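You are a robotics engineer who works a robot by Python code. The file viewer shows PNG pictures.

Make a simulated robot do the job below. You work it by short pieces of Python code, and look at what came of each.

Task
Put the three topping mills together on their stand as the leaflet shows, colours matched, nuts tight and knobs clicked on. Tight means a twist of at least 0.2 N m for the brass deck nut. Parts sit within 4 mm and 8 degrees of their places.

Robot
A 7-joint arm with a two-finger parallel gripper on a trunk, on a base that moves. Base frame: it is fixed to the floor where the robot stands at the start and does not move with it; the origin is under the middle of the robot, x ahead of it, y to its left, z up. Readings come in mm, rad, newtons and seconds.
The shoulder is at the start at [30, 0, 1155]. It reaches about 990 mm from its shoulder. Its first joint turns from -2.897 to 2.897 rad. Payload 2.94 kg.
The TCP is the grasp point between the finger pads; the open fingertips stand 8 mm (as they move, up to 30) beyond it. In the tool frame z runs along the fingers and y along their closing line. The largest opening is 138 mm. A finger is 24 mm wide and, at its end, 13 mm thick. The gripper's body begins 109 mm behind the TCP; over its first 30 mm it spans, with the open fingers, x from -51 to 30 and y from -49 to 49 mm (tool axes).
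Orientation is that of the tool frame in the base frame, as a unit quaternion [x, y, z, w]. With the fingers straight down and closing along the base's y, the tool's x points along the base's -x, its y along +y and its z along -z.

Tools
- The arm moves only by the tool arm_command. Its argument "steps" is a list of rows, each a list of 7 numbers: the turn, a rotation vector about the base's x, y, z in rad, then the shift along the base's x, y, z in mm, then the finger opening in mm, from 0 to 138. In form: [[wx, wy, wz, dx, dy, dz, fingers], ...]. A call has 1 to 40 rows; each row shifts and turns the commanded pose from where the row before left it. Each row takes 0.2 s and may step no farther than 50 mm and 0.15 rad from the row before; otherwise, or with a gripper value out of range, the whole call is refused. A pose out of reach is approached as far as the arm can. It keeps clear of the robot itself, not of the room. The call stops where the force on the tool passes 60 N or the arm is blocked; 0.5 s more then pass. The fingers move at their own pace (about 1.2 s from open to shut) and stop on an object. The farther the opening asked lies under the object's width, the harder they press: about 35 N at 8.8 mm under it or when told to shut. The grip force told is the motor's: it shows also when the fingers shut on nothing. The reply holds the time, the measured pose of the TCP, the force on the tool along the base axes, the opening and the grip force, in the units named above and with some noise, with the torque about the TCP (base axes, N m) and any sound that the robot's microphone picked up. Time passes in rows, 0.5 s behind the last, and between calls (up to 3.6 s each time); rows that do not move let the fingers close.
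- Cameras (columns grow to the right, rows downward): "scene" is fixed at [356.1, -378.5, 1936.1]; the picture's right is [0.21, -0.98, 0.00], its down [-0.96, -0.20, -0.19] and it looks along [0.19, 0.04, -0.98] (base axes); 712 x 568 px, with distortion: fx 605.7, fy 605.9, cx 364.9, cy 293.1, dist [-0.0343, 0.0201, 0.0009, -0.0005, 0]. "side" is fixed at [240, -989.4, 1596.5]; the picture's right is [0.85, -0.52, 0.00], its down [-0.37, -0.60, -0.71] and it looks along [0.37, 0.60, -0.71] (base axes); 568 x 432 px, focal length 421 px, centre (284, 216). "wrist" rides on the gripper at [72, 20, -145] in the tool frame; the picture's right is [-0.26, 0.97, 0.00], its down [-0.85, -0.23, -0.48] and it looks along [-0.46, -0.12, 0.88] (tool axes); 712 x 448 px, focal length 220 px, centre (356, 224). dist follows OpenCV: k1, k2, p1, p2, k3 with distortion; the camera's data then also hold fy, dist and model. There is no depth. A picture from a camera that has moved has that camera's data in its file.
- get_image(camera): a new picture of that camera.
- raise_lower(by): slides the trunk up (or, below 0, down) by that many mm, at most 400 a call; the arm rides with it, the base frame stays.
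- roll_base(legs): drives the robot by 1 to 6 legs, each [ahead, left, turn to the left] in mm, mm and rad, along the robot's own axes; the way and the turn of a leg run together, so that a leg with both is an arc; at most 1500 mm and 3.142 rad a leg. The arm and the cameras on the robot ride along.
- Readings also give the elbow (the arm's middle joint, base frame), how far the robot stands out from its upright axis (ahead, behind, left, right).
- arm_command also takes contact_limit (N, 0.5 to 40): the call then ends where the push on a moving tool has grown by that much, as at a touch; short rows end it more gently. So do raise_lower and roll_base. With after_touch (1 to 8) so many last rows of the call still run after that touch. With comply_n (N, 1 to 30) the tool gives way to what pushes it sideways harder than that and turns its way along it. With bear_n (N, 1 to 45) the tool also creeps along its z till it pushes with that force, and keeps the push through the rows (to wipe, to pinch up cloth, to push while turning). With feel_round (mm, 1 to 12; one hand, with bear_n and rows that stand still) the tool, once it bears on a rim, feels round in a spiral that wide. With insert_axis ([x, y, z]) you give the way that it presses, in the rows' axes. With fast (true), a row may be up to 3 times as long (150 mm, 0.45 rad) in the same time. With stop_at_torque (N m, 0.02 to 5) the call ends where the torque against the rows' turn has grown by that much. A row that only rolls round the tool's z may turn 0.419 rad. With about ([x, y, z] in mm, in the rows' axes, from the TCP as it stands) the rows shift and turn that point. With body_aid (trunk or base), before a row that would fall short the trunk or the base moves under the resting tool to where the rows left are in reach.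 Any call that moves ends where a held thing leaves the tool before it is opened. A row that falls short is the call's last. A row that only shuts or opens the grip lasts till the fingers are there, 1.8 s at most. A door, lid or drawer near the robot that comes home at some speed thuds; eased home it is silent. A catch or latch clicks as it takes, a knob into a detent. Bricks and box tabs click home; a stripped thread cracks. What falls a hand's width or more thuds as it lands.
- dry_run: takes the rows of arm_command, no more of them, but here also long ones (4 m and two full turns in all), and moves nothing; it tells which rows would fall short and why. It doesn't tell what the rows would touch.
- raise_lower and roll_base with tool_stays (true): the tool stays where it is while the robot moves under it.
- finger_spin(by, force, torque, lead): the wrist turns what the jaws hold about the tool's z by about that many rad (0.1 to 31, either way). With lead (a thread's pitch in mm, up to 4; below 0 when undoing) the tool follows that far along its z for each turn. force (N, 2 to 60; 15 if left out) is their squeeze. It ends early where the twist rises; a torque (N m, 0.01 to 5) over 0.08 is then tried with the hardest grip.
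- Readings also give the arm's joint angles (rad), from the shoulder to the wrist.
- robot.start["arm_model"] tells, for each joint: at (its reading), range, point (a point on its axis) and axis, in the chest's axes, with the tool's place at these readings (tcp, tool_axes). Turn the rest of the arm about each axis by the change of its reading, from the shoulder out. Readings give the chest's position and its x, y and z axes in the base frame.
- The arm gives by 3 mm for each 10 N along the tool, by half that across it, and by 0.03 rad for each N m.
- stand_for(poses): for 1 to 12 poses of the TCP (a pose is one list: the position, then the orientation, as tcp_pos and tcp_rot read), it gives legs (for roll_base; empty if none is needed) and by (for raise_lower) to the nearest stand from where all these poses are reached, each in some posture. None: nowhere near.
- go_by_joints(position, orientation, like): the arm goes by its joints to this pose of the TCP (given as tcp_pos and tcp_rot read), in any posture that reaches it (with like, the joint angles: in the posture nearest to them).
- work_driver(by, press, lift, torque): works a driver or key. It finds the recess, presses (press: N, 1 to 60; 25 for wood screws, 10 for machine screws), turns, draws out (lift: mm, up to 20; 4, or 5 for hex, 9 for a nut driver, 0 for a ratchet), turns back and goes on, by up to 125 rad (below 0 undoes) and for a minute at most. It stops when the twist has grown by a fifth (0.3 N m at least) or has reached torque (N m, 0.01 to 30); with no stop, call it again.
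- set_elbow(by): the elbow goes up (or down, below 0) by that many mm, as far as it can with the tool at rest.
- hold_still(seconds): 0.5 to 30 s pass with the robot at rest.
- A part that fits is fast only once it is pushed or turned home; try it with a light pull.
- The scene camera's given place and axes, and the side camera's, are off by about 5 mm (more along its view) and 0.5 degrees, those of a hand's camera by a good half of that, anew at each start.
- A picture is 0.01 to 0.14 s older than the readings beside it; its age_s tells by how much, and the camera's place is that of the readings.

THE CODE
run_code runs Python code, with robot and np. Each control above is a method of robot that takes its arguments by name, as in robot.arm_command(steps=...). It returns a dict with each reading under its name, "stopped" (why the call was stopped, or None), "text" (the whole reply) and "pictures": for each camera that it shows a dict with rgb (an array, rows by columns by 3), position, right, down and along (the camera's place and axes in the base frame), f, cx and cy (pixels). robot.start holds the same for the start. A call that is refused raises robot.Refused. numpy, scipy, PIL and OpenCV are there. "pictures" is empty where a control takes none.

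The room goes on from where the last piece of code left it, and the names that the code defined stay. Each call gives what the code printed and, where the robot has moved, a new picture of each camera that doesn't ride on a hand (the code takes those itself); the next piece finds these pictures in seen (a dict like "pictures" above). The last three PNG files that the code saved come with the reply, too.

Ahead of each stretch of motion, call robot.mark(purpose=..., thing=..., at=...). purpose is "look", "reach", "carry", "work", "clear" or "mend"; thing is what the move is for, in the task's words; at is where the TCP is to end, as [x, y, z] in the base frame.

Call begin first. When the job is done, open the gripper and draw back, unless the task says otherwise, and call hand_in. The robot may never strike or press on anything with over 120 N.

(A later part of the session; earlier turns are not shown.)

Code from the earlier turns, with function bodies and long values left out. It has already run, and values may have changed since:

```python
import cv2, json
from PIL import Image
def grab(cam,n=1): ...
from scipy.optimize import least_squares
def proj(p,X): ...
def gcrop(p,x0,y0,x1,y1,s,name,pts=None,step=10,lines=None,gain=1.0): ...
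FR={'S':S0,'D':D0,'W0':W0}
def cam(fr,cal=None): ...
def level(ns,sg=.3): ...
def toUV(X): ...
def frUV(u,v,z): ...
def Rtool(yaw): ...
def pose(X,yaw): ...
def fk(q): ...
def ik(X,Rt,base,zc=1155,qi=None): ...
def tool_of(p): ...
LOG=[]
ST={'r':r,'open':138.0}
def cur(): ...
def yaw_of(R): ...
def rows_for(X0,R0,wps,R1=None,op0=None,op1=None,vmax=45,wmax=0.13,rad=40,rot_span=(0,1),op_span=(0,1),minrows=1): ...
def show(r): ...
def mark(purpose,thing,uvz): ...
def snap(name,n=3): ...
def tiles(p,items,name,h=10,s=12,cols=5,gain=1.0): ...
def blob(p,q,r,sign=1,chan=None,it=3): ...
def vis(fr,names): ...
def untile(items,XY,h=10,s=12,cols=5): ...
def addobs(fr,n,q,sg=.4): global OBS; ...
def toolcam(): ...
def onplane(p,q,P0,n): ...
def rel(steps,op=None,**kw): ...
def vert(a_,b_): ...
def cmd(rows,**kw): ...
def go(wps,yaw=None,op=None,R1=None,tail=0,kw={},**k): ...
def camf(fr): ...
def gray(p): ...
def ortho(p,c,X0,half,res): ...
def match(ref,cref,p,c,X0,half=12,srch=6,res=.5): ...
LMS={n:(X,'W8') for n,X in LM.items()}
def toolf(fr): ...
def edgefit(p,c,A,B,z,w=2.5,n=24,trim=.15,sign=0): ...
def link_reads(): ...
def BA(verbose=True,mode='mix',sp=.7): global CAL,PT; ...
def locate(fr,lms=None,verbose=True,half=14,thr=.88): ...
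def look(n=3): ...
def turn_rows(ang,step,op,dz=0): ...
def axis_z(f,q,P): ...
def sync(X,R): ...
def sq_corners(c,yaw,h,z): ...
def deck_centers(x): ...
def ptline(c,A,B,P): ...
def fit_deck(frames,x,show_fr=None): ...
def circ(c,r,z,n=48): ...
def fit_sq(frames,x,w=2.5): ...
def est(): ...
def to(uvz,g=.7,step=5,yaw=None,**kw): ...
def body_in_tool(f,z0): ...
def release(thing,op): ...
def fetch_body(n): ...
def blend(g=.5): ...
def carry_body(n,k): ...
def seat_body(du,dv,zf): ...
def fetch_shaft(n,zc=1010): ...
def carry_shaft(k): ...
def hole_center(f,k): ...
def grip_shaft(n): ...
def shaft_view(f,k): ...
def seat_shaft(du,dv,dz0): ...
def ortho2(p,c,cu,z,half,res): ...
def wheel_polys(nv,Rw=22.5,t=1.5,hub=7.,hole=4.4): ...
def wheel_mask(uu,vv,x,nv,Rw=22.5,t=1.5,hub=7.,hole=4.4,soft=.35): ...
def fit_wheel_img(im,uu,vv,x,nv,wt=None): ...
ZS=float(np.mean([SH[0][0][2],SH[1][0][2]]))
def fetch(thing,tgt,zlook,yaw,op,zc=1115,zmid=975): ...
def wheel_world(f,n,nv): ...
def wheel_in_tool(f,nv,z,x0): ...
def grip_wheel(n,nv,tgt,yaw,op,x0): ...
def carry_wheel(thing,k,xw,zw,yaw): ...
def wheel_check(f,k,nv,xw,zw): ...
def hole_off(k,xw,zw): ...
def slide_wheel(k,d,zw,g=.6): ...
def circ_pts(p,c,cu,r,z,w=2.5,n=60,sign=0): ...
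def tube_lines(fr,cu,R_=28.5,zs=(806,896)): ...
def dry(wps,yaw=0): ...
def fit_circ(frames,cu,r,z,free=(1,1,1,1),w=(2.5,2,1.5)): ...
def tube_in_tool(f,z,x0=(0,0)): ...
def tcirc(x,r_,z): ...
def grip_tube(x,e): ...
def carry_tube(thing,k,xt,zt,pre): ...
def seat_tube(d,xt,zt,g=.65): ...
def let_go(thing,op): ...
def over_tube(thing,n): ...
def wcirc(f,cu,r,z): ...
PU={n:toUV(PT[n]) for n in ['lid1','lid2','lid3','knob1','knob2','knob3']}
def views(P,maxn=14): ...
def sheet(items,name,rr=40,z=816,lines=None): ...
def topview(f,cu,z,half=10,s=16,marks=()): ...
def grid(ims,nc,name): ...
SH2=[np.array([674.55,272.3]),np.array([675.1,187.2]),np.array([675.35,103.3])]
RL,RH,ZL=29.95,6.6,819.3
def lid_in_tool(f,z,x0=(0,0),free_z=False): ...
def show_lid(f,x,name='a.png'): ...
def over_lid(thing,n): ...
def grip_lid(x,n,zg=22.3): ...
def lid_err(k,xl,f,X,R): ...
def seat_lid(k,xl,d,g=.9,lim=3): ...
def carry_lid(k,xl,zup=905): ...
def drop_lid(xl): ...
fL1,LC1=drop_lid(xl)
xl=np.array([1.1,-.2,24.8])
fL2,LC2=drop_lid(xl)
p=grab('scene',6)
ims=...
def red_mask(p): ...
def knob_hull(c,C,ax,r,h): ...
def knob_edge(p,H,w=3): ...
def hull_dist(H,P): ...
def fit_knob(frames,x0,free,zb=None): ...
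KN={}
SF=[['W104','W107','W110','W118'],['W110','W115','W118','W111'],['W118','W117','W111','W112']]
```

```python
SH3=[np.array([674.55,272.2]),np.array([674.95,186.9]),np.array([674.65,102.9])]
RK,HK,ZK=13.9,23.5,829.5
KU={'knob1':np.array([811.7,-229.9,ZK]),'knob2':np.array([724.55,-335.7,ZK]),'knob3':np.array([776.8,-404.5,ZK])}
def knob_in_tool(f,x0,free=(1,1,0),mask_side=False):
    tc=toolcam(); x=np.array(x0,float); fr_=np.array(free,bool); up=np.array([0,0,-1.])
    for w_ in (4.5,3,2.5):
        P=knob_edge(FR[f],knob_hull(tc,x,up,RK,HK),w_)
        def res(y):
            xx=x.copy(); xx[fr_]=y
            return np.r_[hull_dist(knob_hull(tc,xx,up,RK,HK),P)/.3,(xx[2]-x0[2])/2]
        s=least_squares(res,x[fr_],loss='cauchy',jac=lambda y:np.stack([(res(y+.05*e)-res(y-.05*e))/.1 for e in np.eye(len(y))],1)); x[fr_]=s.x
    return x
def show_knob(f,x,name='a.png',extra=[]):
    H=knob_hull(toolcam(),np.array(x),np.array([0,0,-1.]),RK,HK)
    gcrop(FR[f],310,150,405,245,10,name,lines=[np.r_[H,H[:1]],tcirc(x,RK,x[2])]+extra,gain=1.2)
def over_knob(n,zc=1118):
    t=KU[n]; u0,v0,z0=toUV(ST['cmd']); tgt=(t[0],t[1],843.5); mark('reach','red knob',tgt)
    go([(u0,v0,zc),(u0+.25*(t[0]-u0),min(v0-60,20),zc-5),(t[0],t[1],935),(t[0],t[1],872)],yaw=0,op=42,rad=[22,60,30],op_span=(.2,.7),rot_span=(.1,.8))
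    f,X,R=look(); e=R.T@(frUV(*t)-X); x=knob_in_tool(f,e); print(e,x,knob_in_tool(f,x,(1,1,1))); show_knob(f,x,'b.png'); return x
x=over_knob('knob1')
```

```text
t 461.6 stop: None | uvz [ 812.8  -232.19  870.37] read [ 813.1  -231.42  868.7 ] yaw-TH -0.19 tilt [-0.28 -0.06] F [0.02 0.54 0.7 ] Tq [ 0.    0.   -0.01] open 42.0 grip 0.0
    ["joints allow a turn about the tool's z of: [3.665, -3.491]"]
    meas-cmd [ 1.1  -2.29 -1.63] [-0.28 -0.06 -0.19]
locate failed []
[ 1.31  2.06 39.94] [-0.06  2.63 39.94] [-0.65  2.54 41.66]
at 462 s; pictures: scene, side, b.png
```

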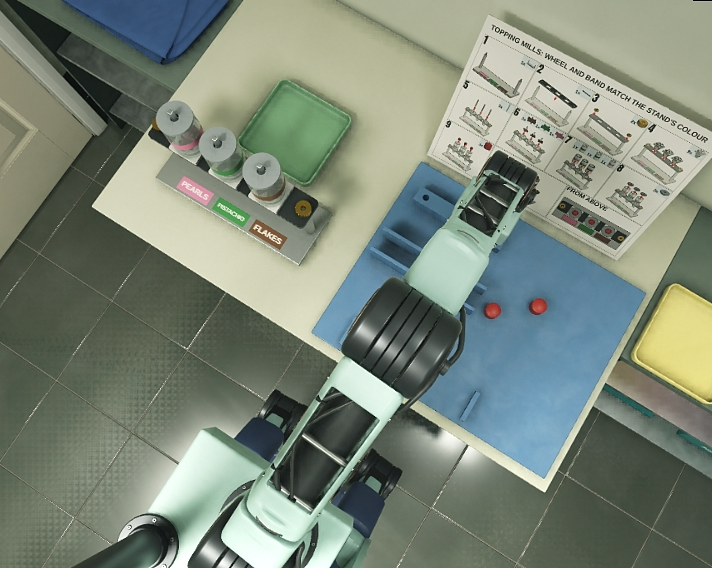

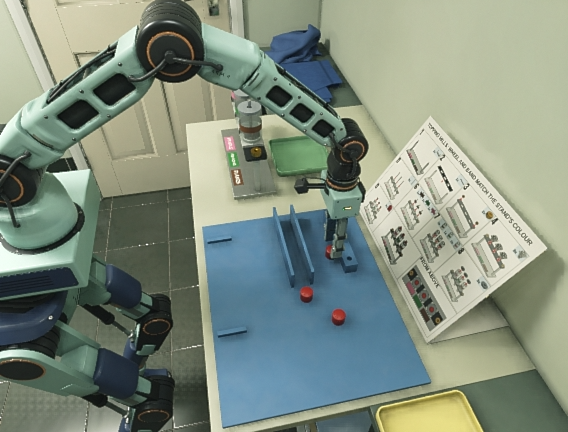

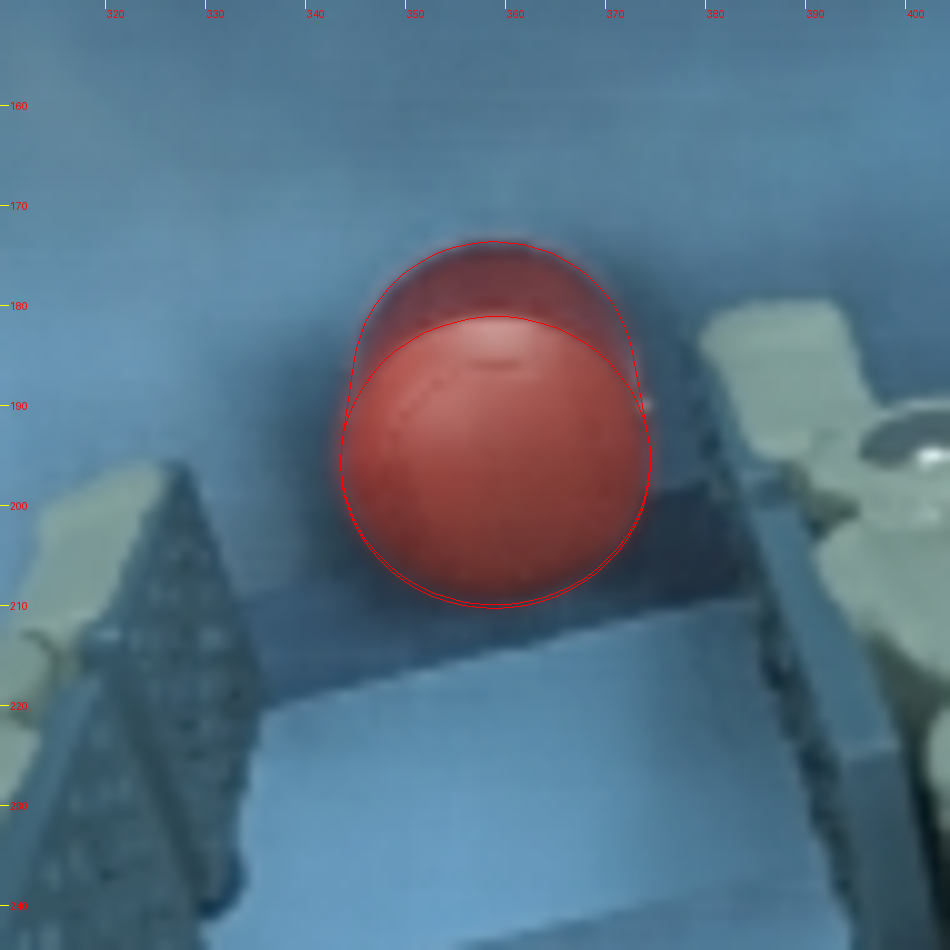

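```python
def grip_knob(x,du=0.,zg=14.):
    X,R=ST['LX'],ST['LR']; c=toUV(X+R@x)
    r=to((c[0]+du,c[1],ZK+zg),g=.65,step=7,contact_limit=4)
    if r['stopped']: print('touched'); return None
    rel([(0,0,0)],op=16)
    f,X,R=look(); x=knob_in_tool(f,[0,0,X[2]-ZK]); print('in hand',x,knob_in_tool(f,x,(1,1,1))); blend(.4)
    show_knob(f,x); return x
LMS.pop('knob1_24',None)
xk=grip_knob(x,du=-.7)
```

```text
t 463.1 stop: None | uvz [ 812.61 -228.71  845.17] read [ 812.81 -227.38  844.7 ] yaw-TH -0.21 tilt [-0.32 -0.12] F [ 0.26 -0.12  0.6 ] Tq [ 0.01  0.01 -0.01] open 42.0 grip 0.1
    ["joints allow a turn about the tool's z of: [3.665, -3.491]"]
    meas-cmd [ 1.3  -0.39 -0.88] [-0.32 -0.12 -0.21]
t 463.9 stop: None | uvz [ 812.36 -230.31  845.45] read [ 812.94 -227.44  844.4 ] yaw-TH -0.23 tilt [0.02 0.11] F [-0.06 -0.13 -0.5 ] Tq [ 0.02 -0.   -0.02] open 27.9 grip 34.8
    ['mean force: [-0.11, 0.0, 0.04]', "joints allow a turn about the tool's z of: [3.665, -3.491]"]
    meas-cmd [ 1.04 -1.99 -0.6 ] [ 0.02  0.11 -0.23]
locate failed []
in hand [ 0.75 -0.27 15.37] [-0.29 -0.72 18.15]
at 464 s; pictures: scene, side, a.png
```

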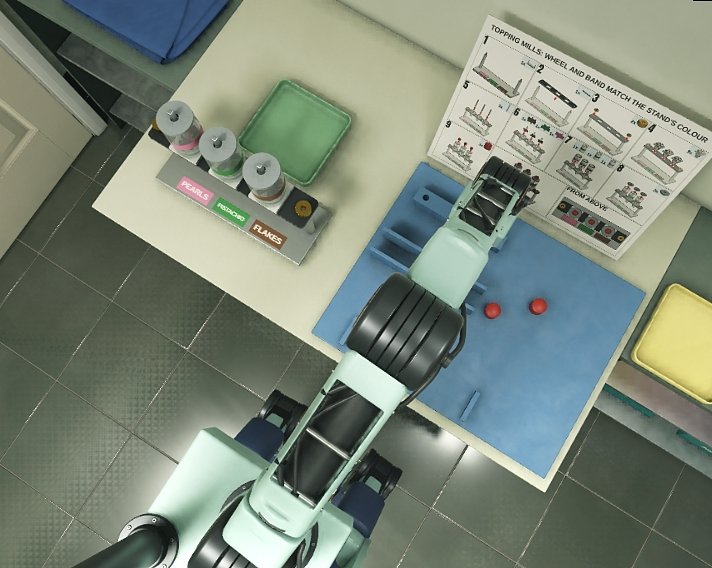

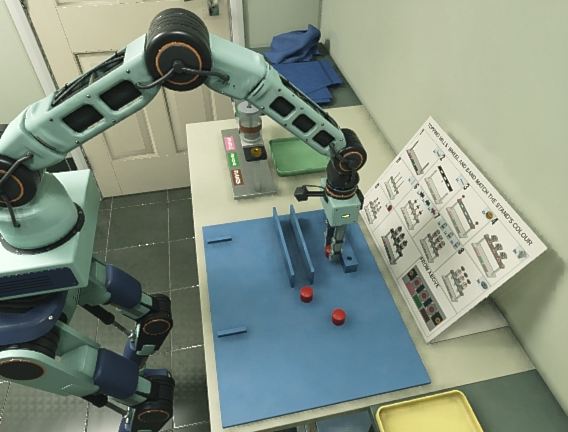

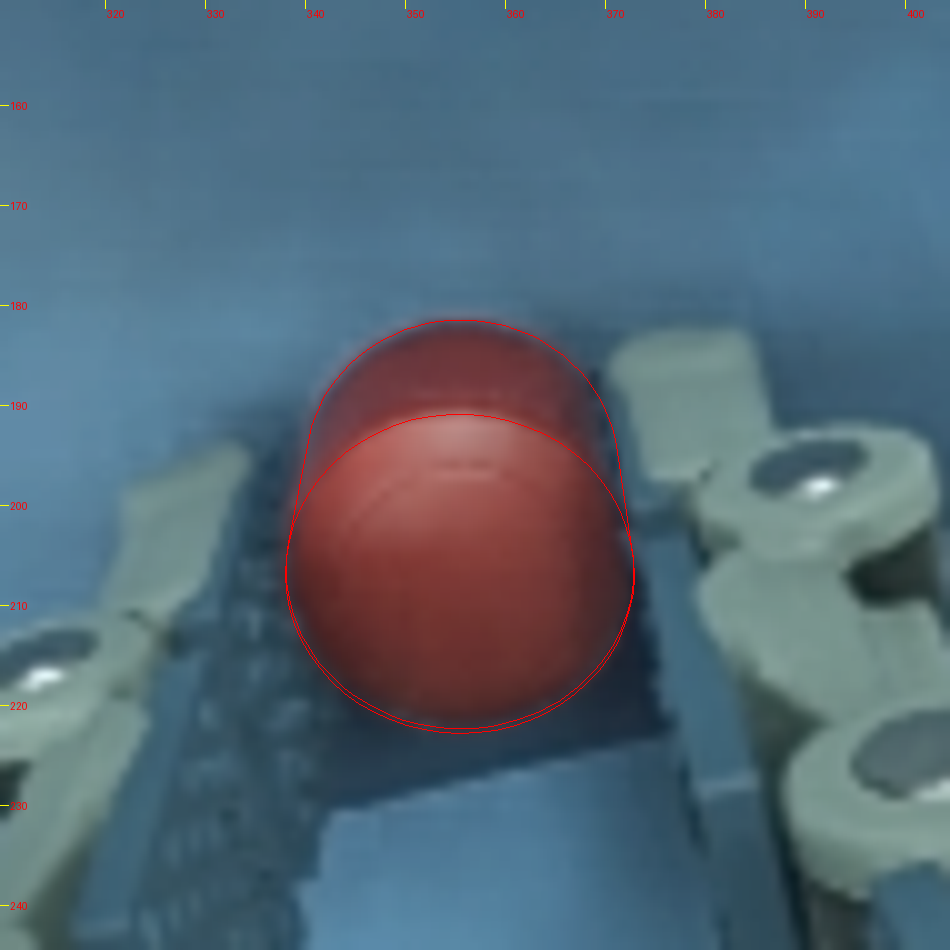

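```python
HKK=23.9
LC=[np.array([674.76,271.15]),LC1[:2],LC2[:2]]
def knob_err(k,xk,f,X,R):
    x=knob_in_tool(f,xk); b=toUV(X+R@[x[0],x[1],xk[2]+HKK]); d=np.r_[SH3[k],ZS]-b
    # the lid as a near landmark
    zl=X[2]-1035.5; tc=toolcam(); e=R.T@(frUV(LC[k][0],LC[k][1],1035.5)-X); y=e[:2].copy()
    for w_ in (2.5,1.5):
        P=[]
        for a_ in np.radians(np.r_[np.linspace(150,210,20),np.linspace(-50,50,24)]):
            C=lambda b_:[y[0]+RL*np.cos(b_),y[1]+RL*np.sin(b_),e[2]]
            g=edgefit(FR[f],tc,np.array(C(a_-.03)),np.array(C(a_+.03)),0,w=w_,n=1,trim=.5)
            if len(g): P.append(g[0])
        Y=np.array([onplane(tc,q,[0,0,e[2]],[0,0,1]) for q in P])
        y=least_squares(lambda y:(np.hypot(Y[:,0]-y[0],Y[:,1]-y[1])-RL)/.25,y,loss='cauchy').x
    print('in hand',x,'shaft - knob foot',d,'lid seen - expected (uv)',toUV(R@np.r_[y-e[:2],0])[:2])
    H=knob_hull(tc,x,np.array([0,0,-1.]),RK,HK)
    gcrop(FR[f],300,135,415,250,8,'a.png',lines=[np.r_[H,H[:1]],tcirc(e,RL,e[2])],gain=1.1)
    return d
def carry_knob(k,xk,zup=900,bias=(0,0)):
    u0,v0,_=toUV(ST['cmd']); tu,tv=SH3[k][0]+xk[0],SH3[k][1]-xk[1]; mark('carry','red knob',(tu,tv,ZS+HKK+xk[2]))
    zh=ZS+HKK+xk[2]+25; zl=ZS+HKK+xk[2]+7
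    go([(u0+bias[0],v0+bias[1],zup),(tu+.1*(u0-tu),10,zh-3),(tu,tv,zh),(tu,tv,zl)],yaw=0.1,rad=[20,60,16])
    f,X,R=look(); return knob_err(k,xk,f,X,R)
d=carry_knob(2,xk,bias=(-4,0))
```

```text
t 467.4 stop: None | uvz [ 675.2   104.9  1100.95] read [ 676.07  105.66 1099.8 ] yaw-TH -0.19 tilt [0.04 0.11] F [ 0.51 -0.24 -1.7 ] Tq [ 0.   -0.01 -0.01] open 27.9 grip 35.3
    ["joints allow a turn about the tool's z of: [2.618, -4.189]"]
    meas-cmd [-0.2   1.74 -0.28] [ 0.04  0.11 -0.29]
W121 located [ 675.37  105.58 1099.96] yaw -0.20 tilt [0.03 0.13] n 8 rms 0.12
in hand [ 0.93 -0.36 15.37] shaft - knob foot [ 0.3  -2.34 -5.73] lid seen - expected (uv) [-0.42 -0.07]
at 467 s; pictures: scene, side, a.png
```

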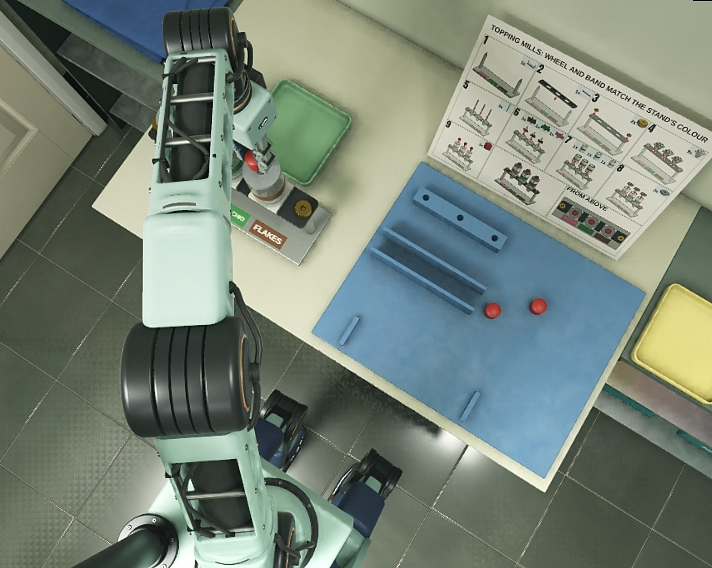

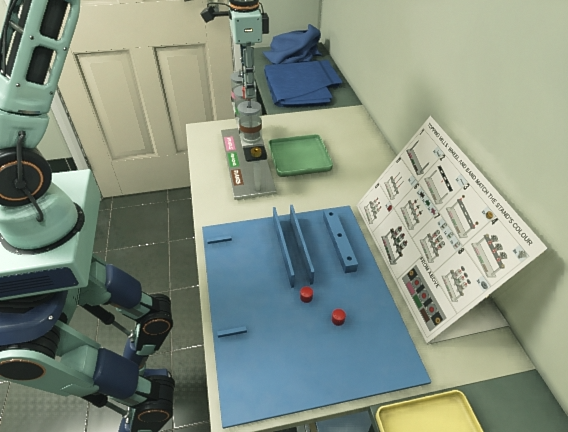

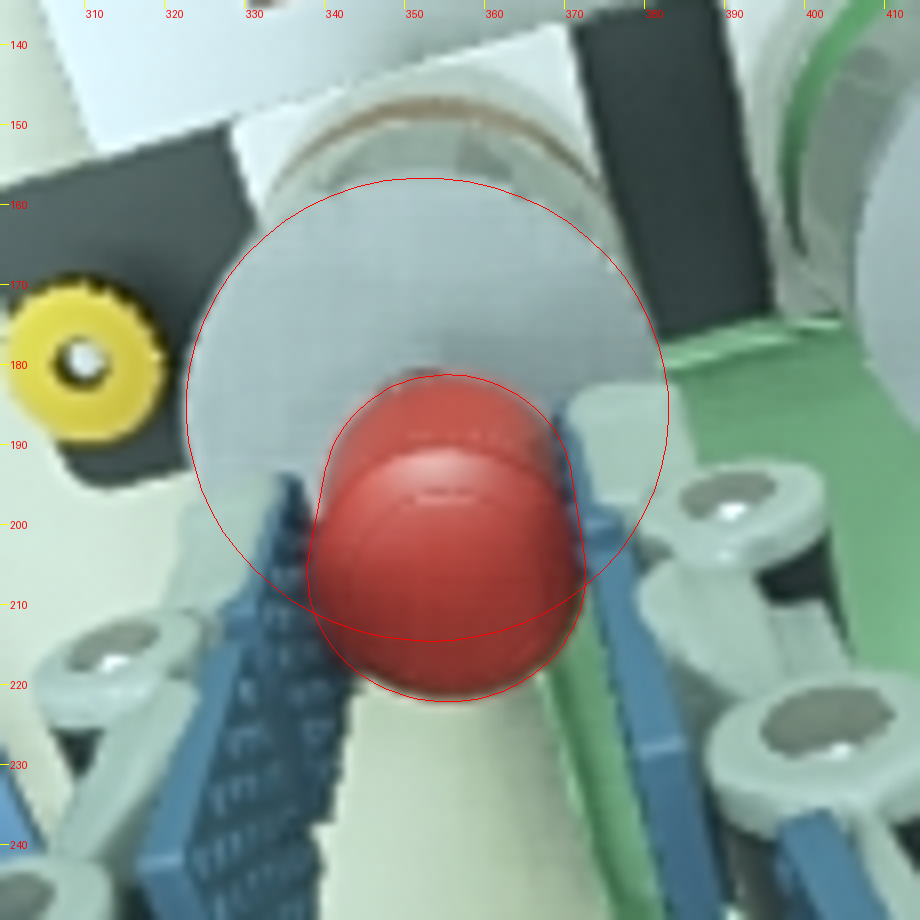

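```python
rel([(0,-1.8,-1.5),(0,0,-1.5)],contact_limit=3)
f,X,R=look(); d=knob_err(2,xk,f,X,R)
```

```text
t 468.1 stop: None | uvz [ 675.79  100.59 1098.84] read [ 676.96  101.73 1097.6 ] yaw-TH -0.10 tilt [-0.08  0.15] F [-0.11  0.6  -1.  ] Tq [-0.    0.01  0.02] open 27.9 grip 34.8
    ["joints allow a turn about the tool's z of: [2.618, -4.189]"]
    meas-cmd [ 0.38 -0.78  0.62] [-0.08  0.15 -0.2 ]
W122 located [ 676.28  102.07 1098.36] yaw -0.13 tilt [-0.05  0.16] n 8 rms 0.15
in hand [ 0.89 -0.35 15.37] shaft - knob foot [-0.63  1.21 -4.13] lid seen - expected (uv) [-0.54  0.38]
at 468 s; pictures: scene, side, a.png
```

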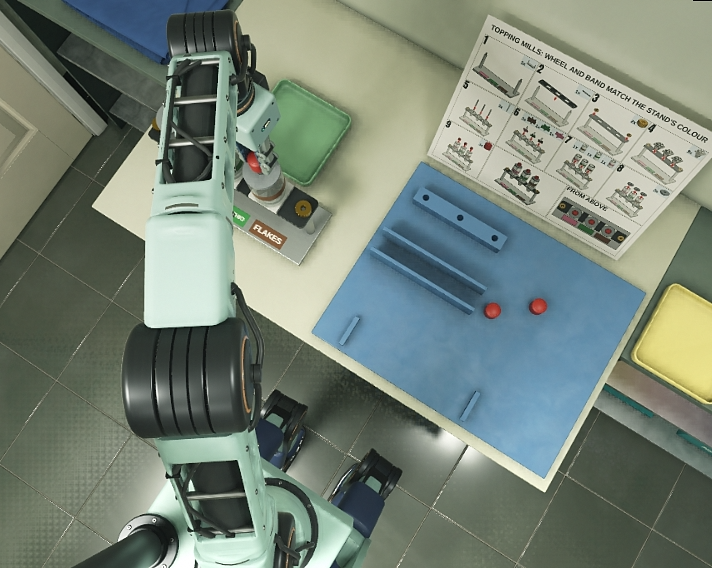

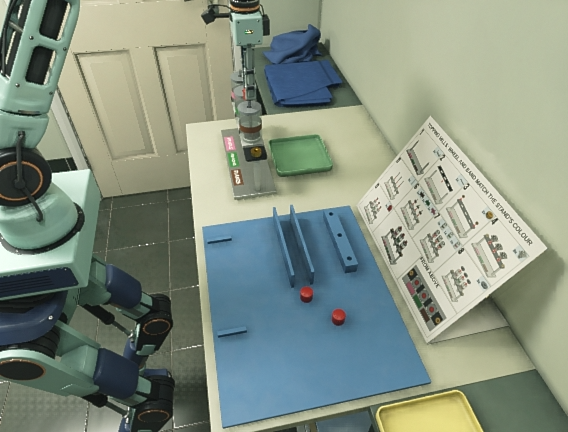

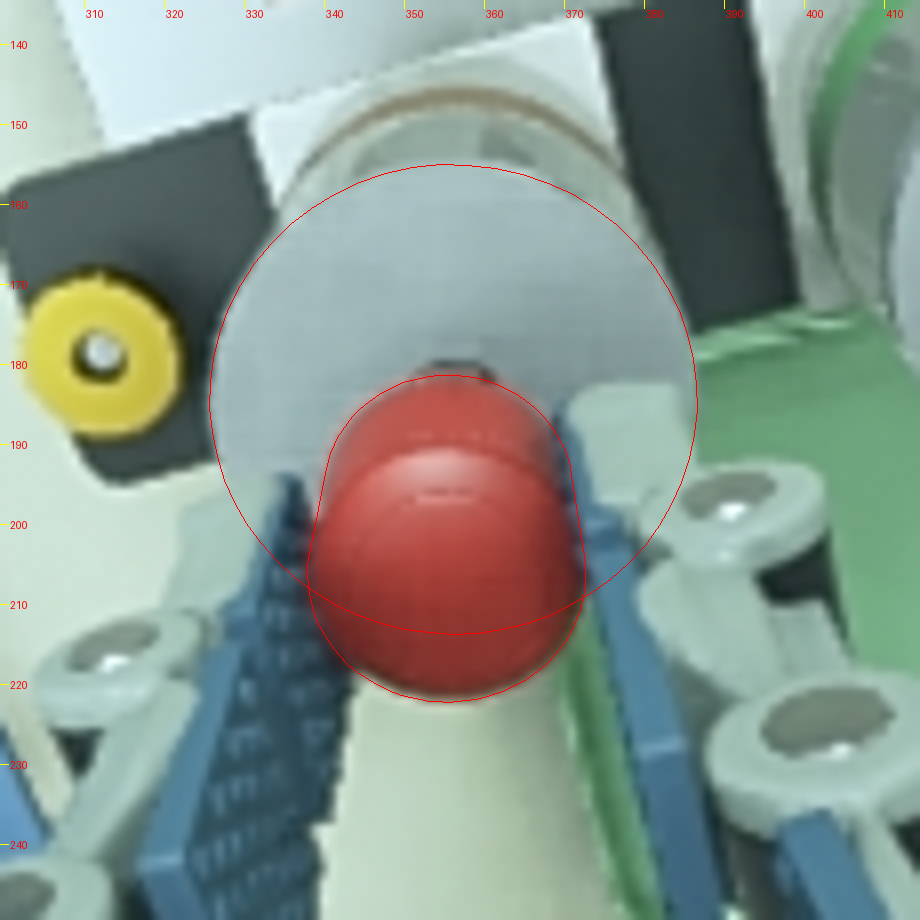

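```python
mark('work','red knob',(675.6,103.2,1076))
r=rel([(-.45,1.15,-1),(0,0,-1.5),(0,0,-2),(0,0,-2.5)]+[(0,0,-3)]*5,contact_limit=4)
f,X,R=look(); d=knob_err(2,xk,f,X,R)
```

```text
t 470.3 stop: None | uvz [ 676.01  102.58 1077.08] read [ 676.98  103.44 1076.1 ] yaw-TH -0.20 tilt [-0.15  0.22] F [ 0.61 -0.52 -0.6 ] Tq [0.01 0.05 0.  ] open 27.9 grip 35.1
    ["joints allow a turn about the tool's z of: [2.967, -4.189]"]
    meas-cmd [1.06 0.06 0.85] [-0.15  0.22 -0.3 ]
W123 located [ 676.31  103.55 1076.76] yaw -0.18 tilt [-0.13  0.23] n 8 rms 0.12
in hand [ 0.85 -0.39 15.37] shaft - knob foot [-0.65 -0.17 17.47] lid seen - expected (uv) [0.17 0.25]
at 470 s; pictures: scene, side, a.png
```

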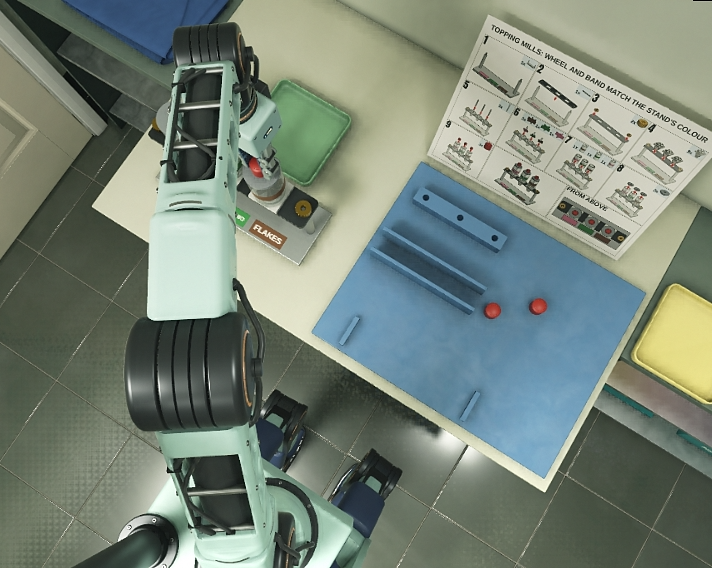

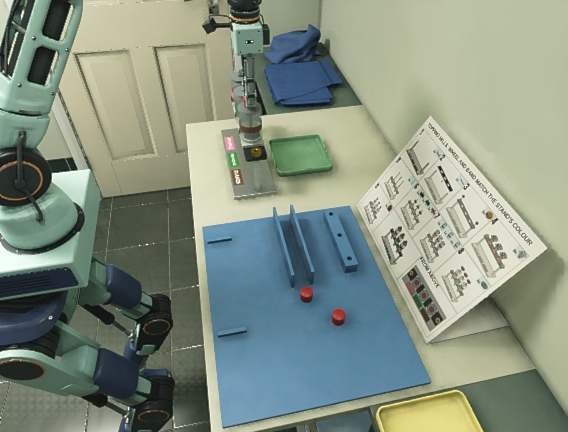

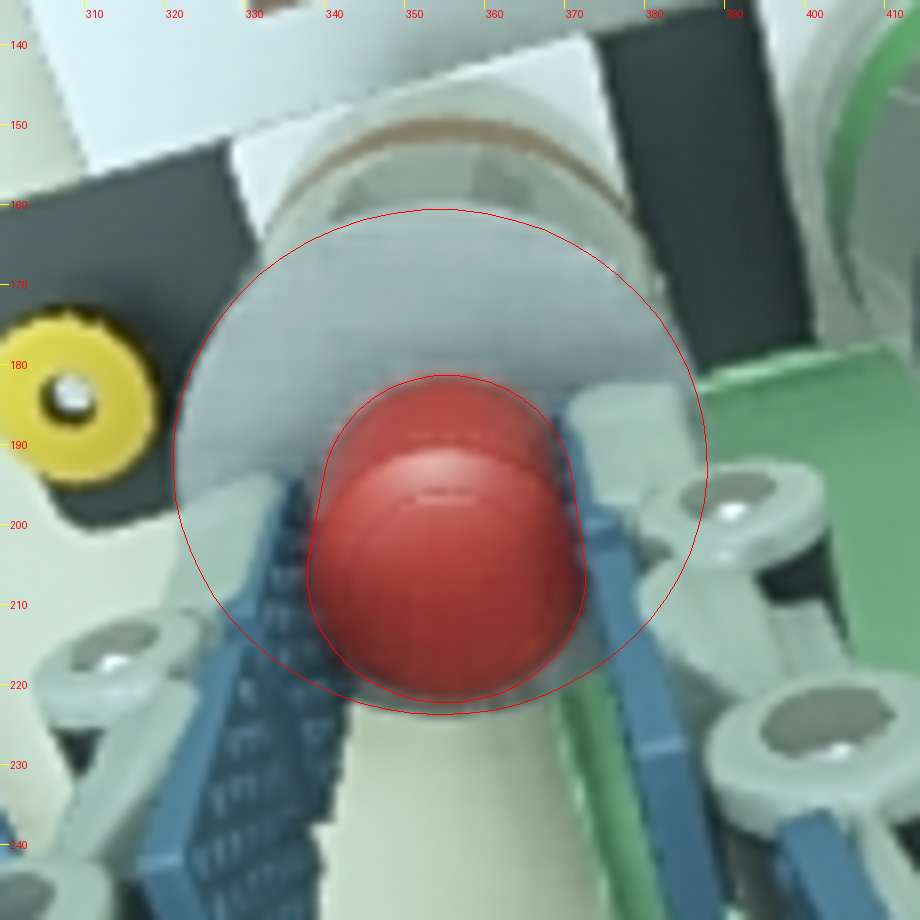

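```python
r=rel([(0,0,-1.5)]*8,contact_limit=16)
print(r['text'])
f,X,R=look(); d=knob_err(2,xk,f,X,R)
```

```text
t 472.6 stop: stopped in row 8: the force on the tool changed by as much as was asked; the commanded pose now lies on the row's line, as far along as the tool got | uvz [ 675.77  101.95 1075.12] read [ 676.07  104.49 1073.7 ] yaw-TH -0.20 tilt [ 0.11 -0.05] F [ 1.27 -0.28  1.7 ] Tq [ 0.03 -0.03 -0.02] open 27.9 grip 34.8
    ["joints allow a turn about the tool's z of: [2.967, -4.189]", 'heard: snap', "stopped in row 8: the force on the tool changed by as much as was asked; the commanded pose now lies on the row's line, as far along as the tool got"]
    meas-cmd [0. 0. 0.] [0. 0. 0.]
time: 472.6
tcp_pos: [671.3, -131.7, 1073.7]
tcp_rot: [0.175, 0.985, 0.0, -0.001]
ft_force: [1.1, -0.7, 1.7]
torque: [0.02, -0.04, -0.02]
opening: 27.9
grip_force: 34.8
joint angles: [-0.496, 0.524, 0.143, 1.443, -0.077, 1.182, 0.653]
elbow: [351.4, -227.4, 1444.9]
joints allow a turn about the tool's z of: [2.967, -4.189]
trunk travel left (down, up): [-374.0, 80.0]
robot x, y, heading: [114.6, -256.4, -0.346]
stands out: [532.0, 283.0, 355.0, 283.0]
chest position: [114.7, -256.2, 1153.2]
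chest axes: [[0.9403, -0.3405, 0.0002], [0.3405, 0.9403, 0.0001], [-0.0003, 0.0, 1.0]]
heard: snap
stopped in row 8: the force on the tool changed by as much as was asked; the commanded pose now lies on the row's line, as far along as the tool got
W124 located [ 675.79  103.38 1074.83] yaw -0.19 tilt [ 0.1  -0.03] n 8 rms 0.14
in hand [ 0.82 -0.43 15.37] shaft - knob foot [-0.34 -0.12 19.4 ] lid seen - expected (uv) [0.56 0.44]
at 473 s; pictures: scene, side, a.png
```

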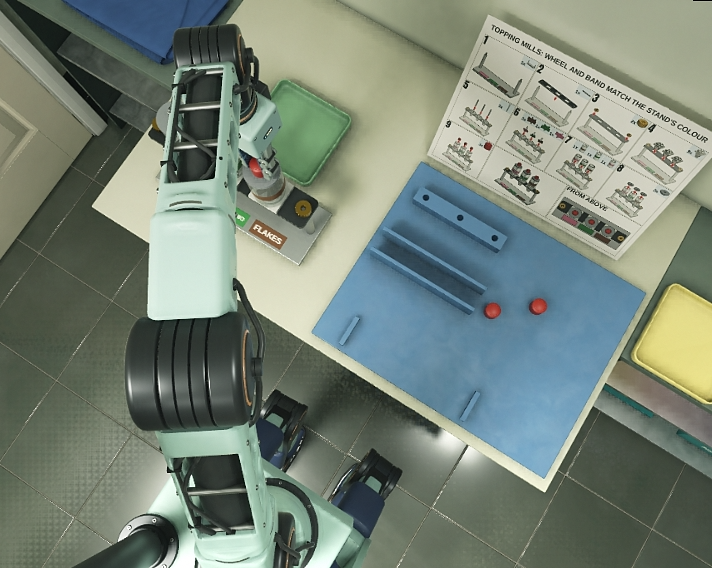

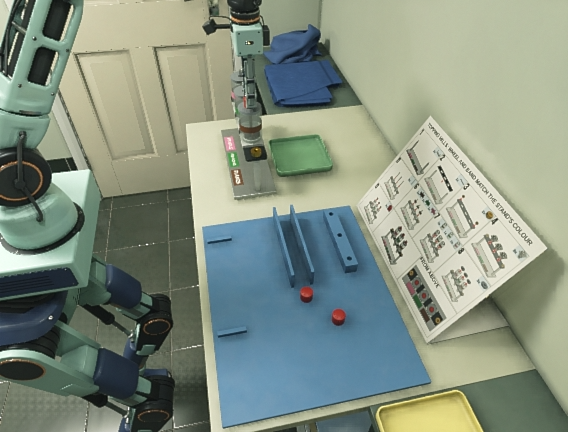

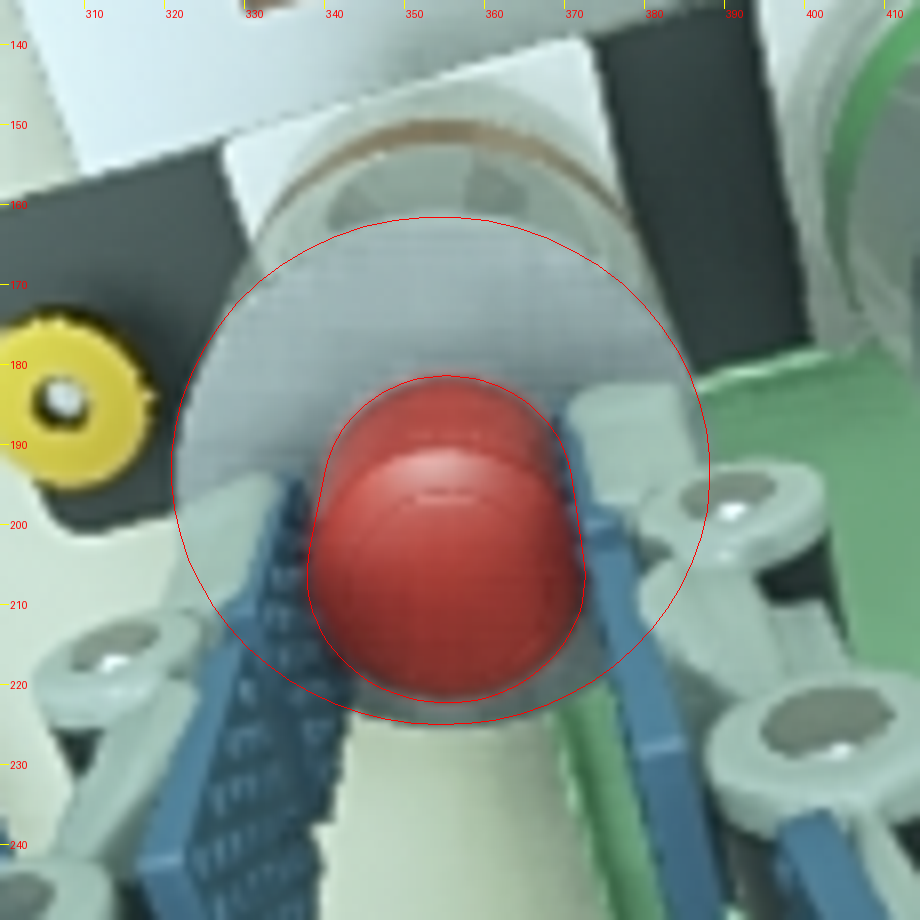

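```python
est(); f0=ST['f']
r=rel([(0,0,1.5)]*3+[(0,0,0)]*4,contact_limit=4)
f,X,R=look(); d=knob_err(2,xk,f,X,R)
side_by=[gcrop(FR[g],320,140,390,190,9,None) for g in (f0,f)]; grid(side_by,2,'b.png')
```

```text
t 474.2 stop: None | uvz [ 675.29  102.91 1077.32] read [ 676.58  103.08 1076.9 ] yaw-TH -0.25 tilt [0.04 0.05] F [-0.18  0.79 -1.3 ] Tq [ 0.06 -0.04  0.01] open 27.9 grip 35.2
    ['mean force: [0.69, -0.47, -0.4]', "joints allow a turn about the tool's z of: [2.967, -4.189]"]
    meas-cmd [-0.5  -0.47 -2.  ] [-0.06  0.08 -0.06]
W125 located [ 675.6   103.2  1077.71] yaw -0.22 tilt [0.03 0.07] n 8 rms 0.14
in hand [ 0.88 -0.41 15.37] shaft - knob foot [-0.03  0.09 16.51] lid seen - expected (uv) [0.31 0.46]
at 474 s; pictures: scene, side, a.png, b.png
```

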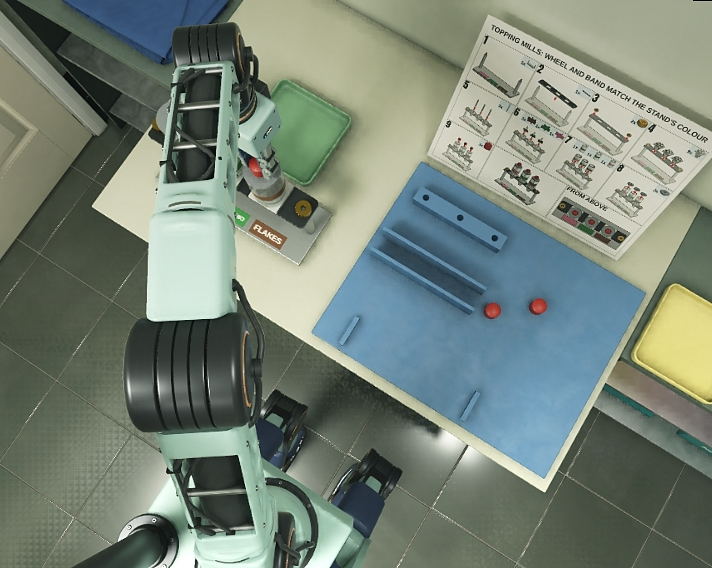

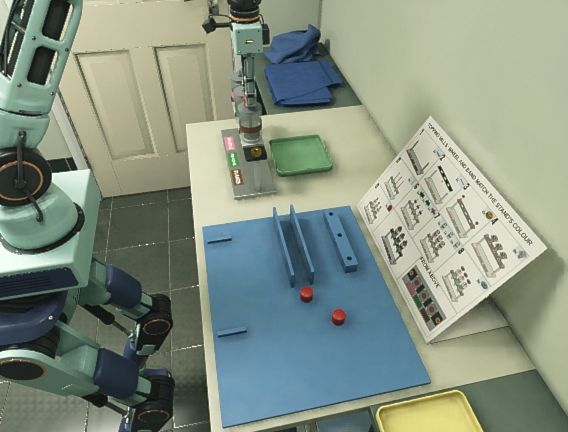

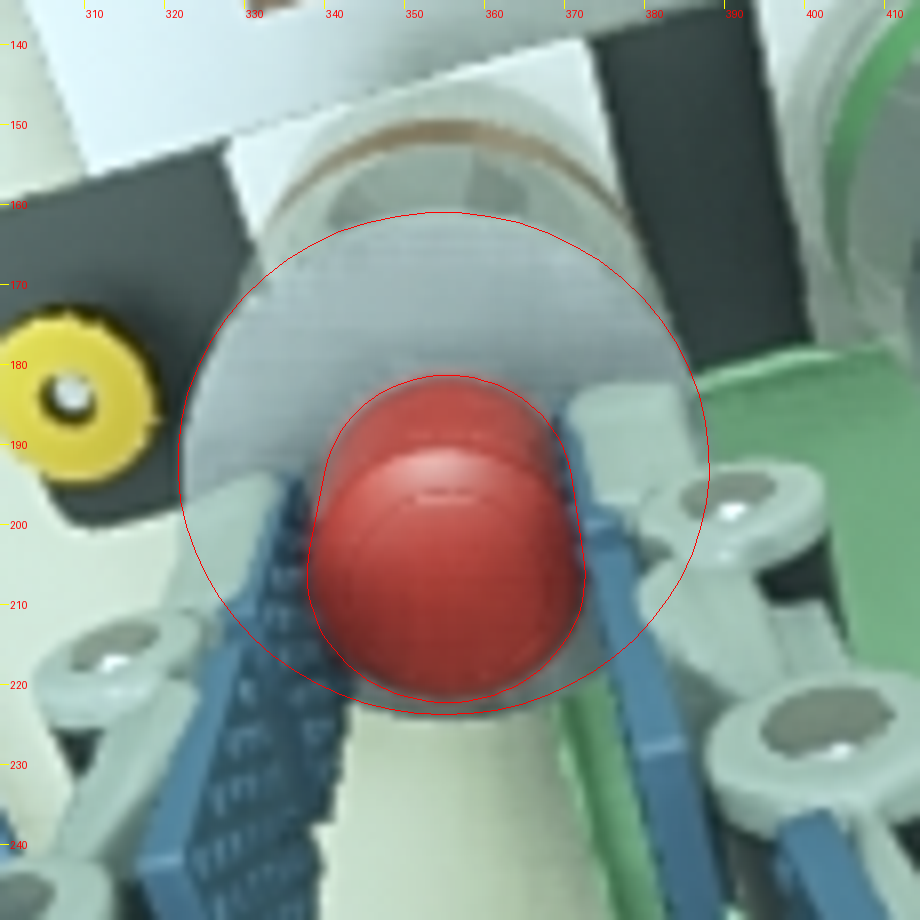

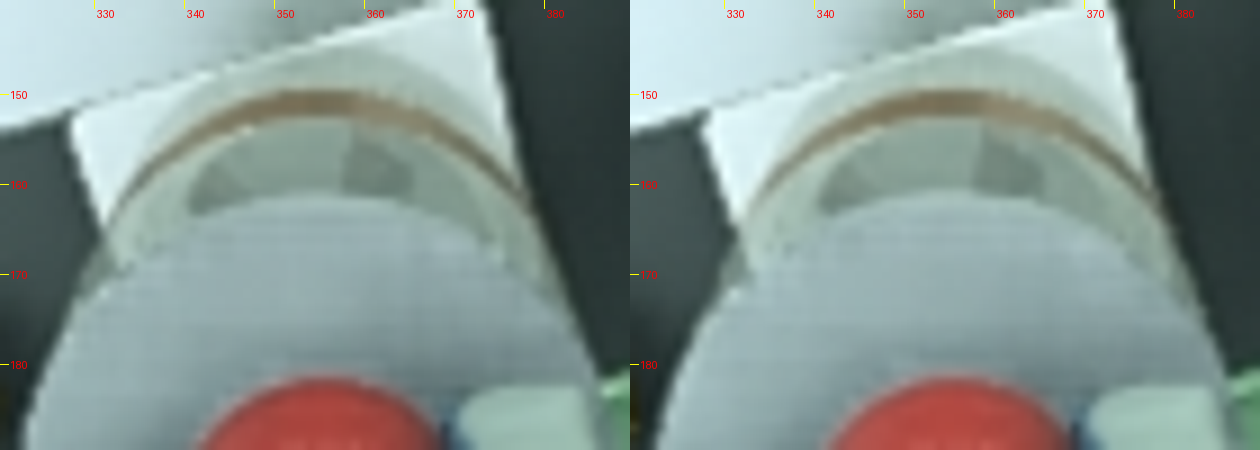

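```python
r=robot.hold_still(seconds=4); print([l for l in r['text'].split('\n') if 'force' in l or 'heard' in l])
import re
for X_,R_,r_ in LOG:
    m=re.search(r'mean force: (\[.*?\])',r_['text'])
    o=r_['opening']
    if m or (o<12 and r_['grip_force']>5): print(r_['time'],o,r_['grip_force'],np.round(toUV(X_)),r_['ft_force'][2],m.group(1) if m else '')
```

```text
['ft_force: [0.5, 0.0, -0.3]', 'mean force: [0.45, 0.03, -0.48]', 'grip_force: 34.6']
8.8 133.8 34.4 [ 554. -260.  824.] 2.0 [-0.09, 0.05, 1.43]
14.5 133.8 35.1 [677. 186. 950.] -1.9 [-0.3, 0.47, -1.29]
17.8 138.1 0.0 [675. 186. 930.] -1.1 [0.24, 0.11, 1.13]
23.6 44.0 0.1 [ 809. -152.  858.] -0.2 [0.26, -0.14, 0.07]
27.6 26.5 28.5 [ 768. -241.  839.] 0.1 [0.13, -0.14, -0.2]
107.7 38.8 0.0 [672. 338. 964.] -0.1 [0.03, -0.18, 0.05]
127.4 38.0 0.0 [673. 336. 964.] 0.5 [-0.28, -0.02, -0.2]
134.8 26.4 30.4 [ 871. -232.  844.] 0.0 [-0.12, 0.02, -0.02]
206.6 40.4 0.1 [676.  37. 970.] 0.5 [0.15, -0.14, -0.38]
236.7 38.3 0.1 [677.  38. 970.] 0.7 [0.08, -0.05, -0.14]
247.3 63.0 0.1 [675. 271. 971.] 0.6 [0.37, 0.22, -0.06]
252.7 49.9 34.3 [ 721. -196.  896.] 0.4 [-0.13, 0.25, 0.04]
259.1 62.9 0.0 [679. 189. 972.] -0.5 [0.0, -0.26, 0.04]
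264.4 50.1 34.6 [ 722. -271.  895.] -0.4 [0.02, 0.22, 0.07]
271.0 62.8 0.1 [676. 103. 971.] 0.2 [-0.09, -0.23, 0.23]
275.4 8.2 34.8 [ 841. -120.  948.] 0.0 [0.03, 0.09, -0.07]
279.1 8.2 34.9 [ 678.  270. 1105.] 0.3 
282.2 8.2 35.0 [ 674.  272. 1055.] 0.4 
283.2 8.2 34.6 [ 675.  272. 1056.] 9.6 
289.4 8.3 34.8 [ 843. -194.  947.] 0.2 [0.1, -0.11, -0.07]
293.0 8.3 34.7 [ 675.  188. 1102.] -0.2 
296.2 8.3 34.9 [ 675.  187. 1055.] 1.5 
296.7 29.6 0.0 [ 675.  187. 1055.] 0.7 [0.16, -0.23, 0.38]
302.3 8.2 35.2 [ 843. -269.  949.] -0.1 [-0.16, 0.07, 0.58]
305.9 8.2 34.3 [ 673.  102. 1104.] -0.6 
306.5 8.2 35.1 [ 676.  103. 1096.] -1.1 
309.1 8.2 34.5 [ 677.  102. 1054.] 1.1 
309.9 29.5 0.0 [ 677.  102. 1054.] 0.1 [0.1, 0.27, -0.01]
316.3 46.6 31.5 [ 753. -476.  842.] -0.4 [0.02, -0.08, 0.03]
328.7 59.4 0.1 [675. 274. 984.] -0.6 [0.27, -0.24, -0.03]
336.0 42.6 27.6 [ 721. -400.  843.] 0.7 [-0.26, 0.24, 0.12]
347.1 58.0 0.0 [677. 189. 986.] 0.2 [0.09, -0.24, 0.16]
354.4 46.9 30.8 [ 570. -488.  842.] 0.1 [0.16, -0.13, -0.05]
366.3 61.4 0.1 [676. 102. 984.] 0.2 [0.21, -0.27, 0.08]
374.0 58.4 20.3 [ 842. -415.  900.] 0.5 [0.07, 0.08, -0.02]
382.0 70.0 0.0 [ 674.  272. 1032.] 0.8 [-0.21, -0.13, 0.78]
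389.6 59.4 24.4 [ 663. -480.  899.] -0.2 [0.1, -0.16, 0.11]
398.2 69.5 0.1 [ 674.  186. 1032.] -0.2 [0.23, 0.23, 0.76]
405.0 59.0 23.1 [ 859. -330.  900.] 0.1 [0.06, -0.05, 0.23]
412.7 70.5 0.1 [ 677.  102. 1036.] -0.8 [0.21, 0.19, -0.33]
418.3 59.1 20.6 [ 632. -117.  842.] -0.8 [-0.09, 0.17, 0.31]
432.6 58.8 20.2 [ 642. -357.  842.] 0.9 [0.33, -0.17, 0.29]
449.5 59.1 21.1 [ 843. -517.  845.] -0.1 [-0.02, 0.1, -0.07]
463.9 27.9 34.8 [ 812. -230.  845.] -0.5 [-0.11, 0.0, 0.04]
474.2 27.9 35.2 [ 675.  103. 1077.] -1.3 [0.69, -0.47, -0.4]
at 478 s; pictures: scene, side
```

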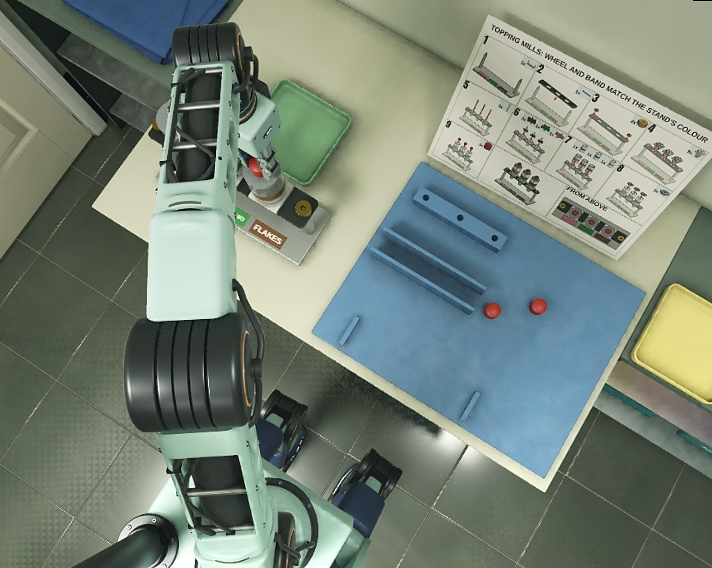

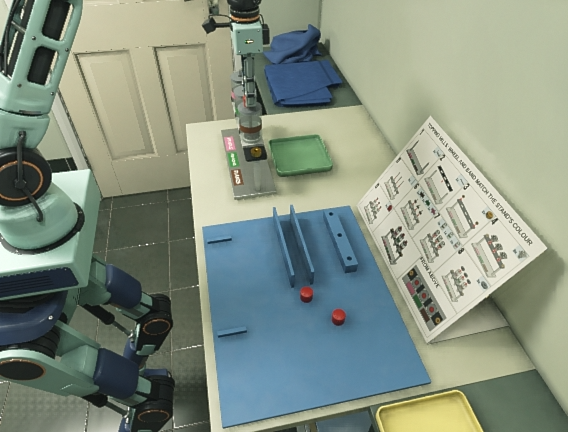

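```python
r=rel([(0,0,-3),(0,0,-3)]+[(0,0,-2.5)]*4,contact_limit=16)
f,X,R=look(); d=knob_err(2,xk,f,X,R)
```

```text
t 479.9 stop: stopped in row 6: the force on the tool changed by as much as was asked; the commanded pose now lies on the row's line, as far along as the tool got | uvz [ 676.34  102.68 1074.5 ] read [ 675.97  103.29 1073.3 ] yaw-TH -0.21 tilt [-0.07  0.1 ] F [-0.24 -0.51  2.9 ] Tq [ 0.   -0.01 -0.03] open 27.9 grip 35.0
    ["joints allow a turn about the tool's z of: [2.967, -4.189]", "stopped in row 6: the force on the tool changed by as much as was asked; the commanded pose now lies on the row's line, as far along as the tool got"]
    meas-cmd [0. 0. 0.] [0. 0. 0.]
W126 located [ 676.21  103.74 1074.49] yaw -0.20 tilt [-0.05  0.1 ] n 8 rms 0.12
in hand [ 0.82 -0.42 15.37] shaft - knob foot [-0.67 -0.38 19.73] lid seen - expected (uv) [0.63 0.27]
at 480 s; pictures: scene, side, a.png
```

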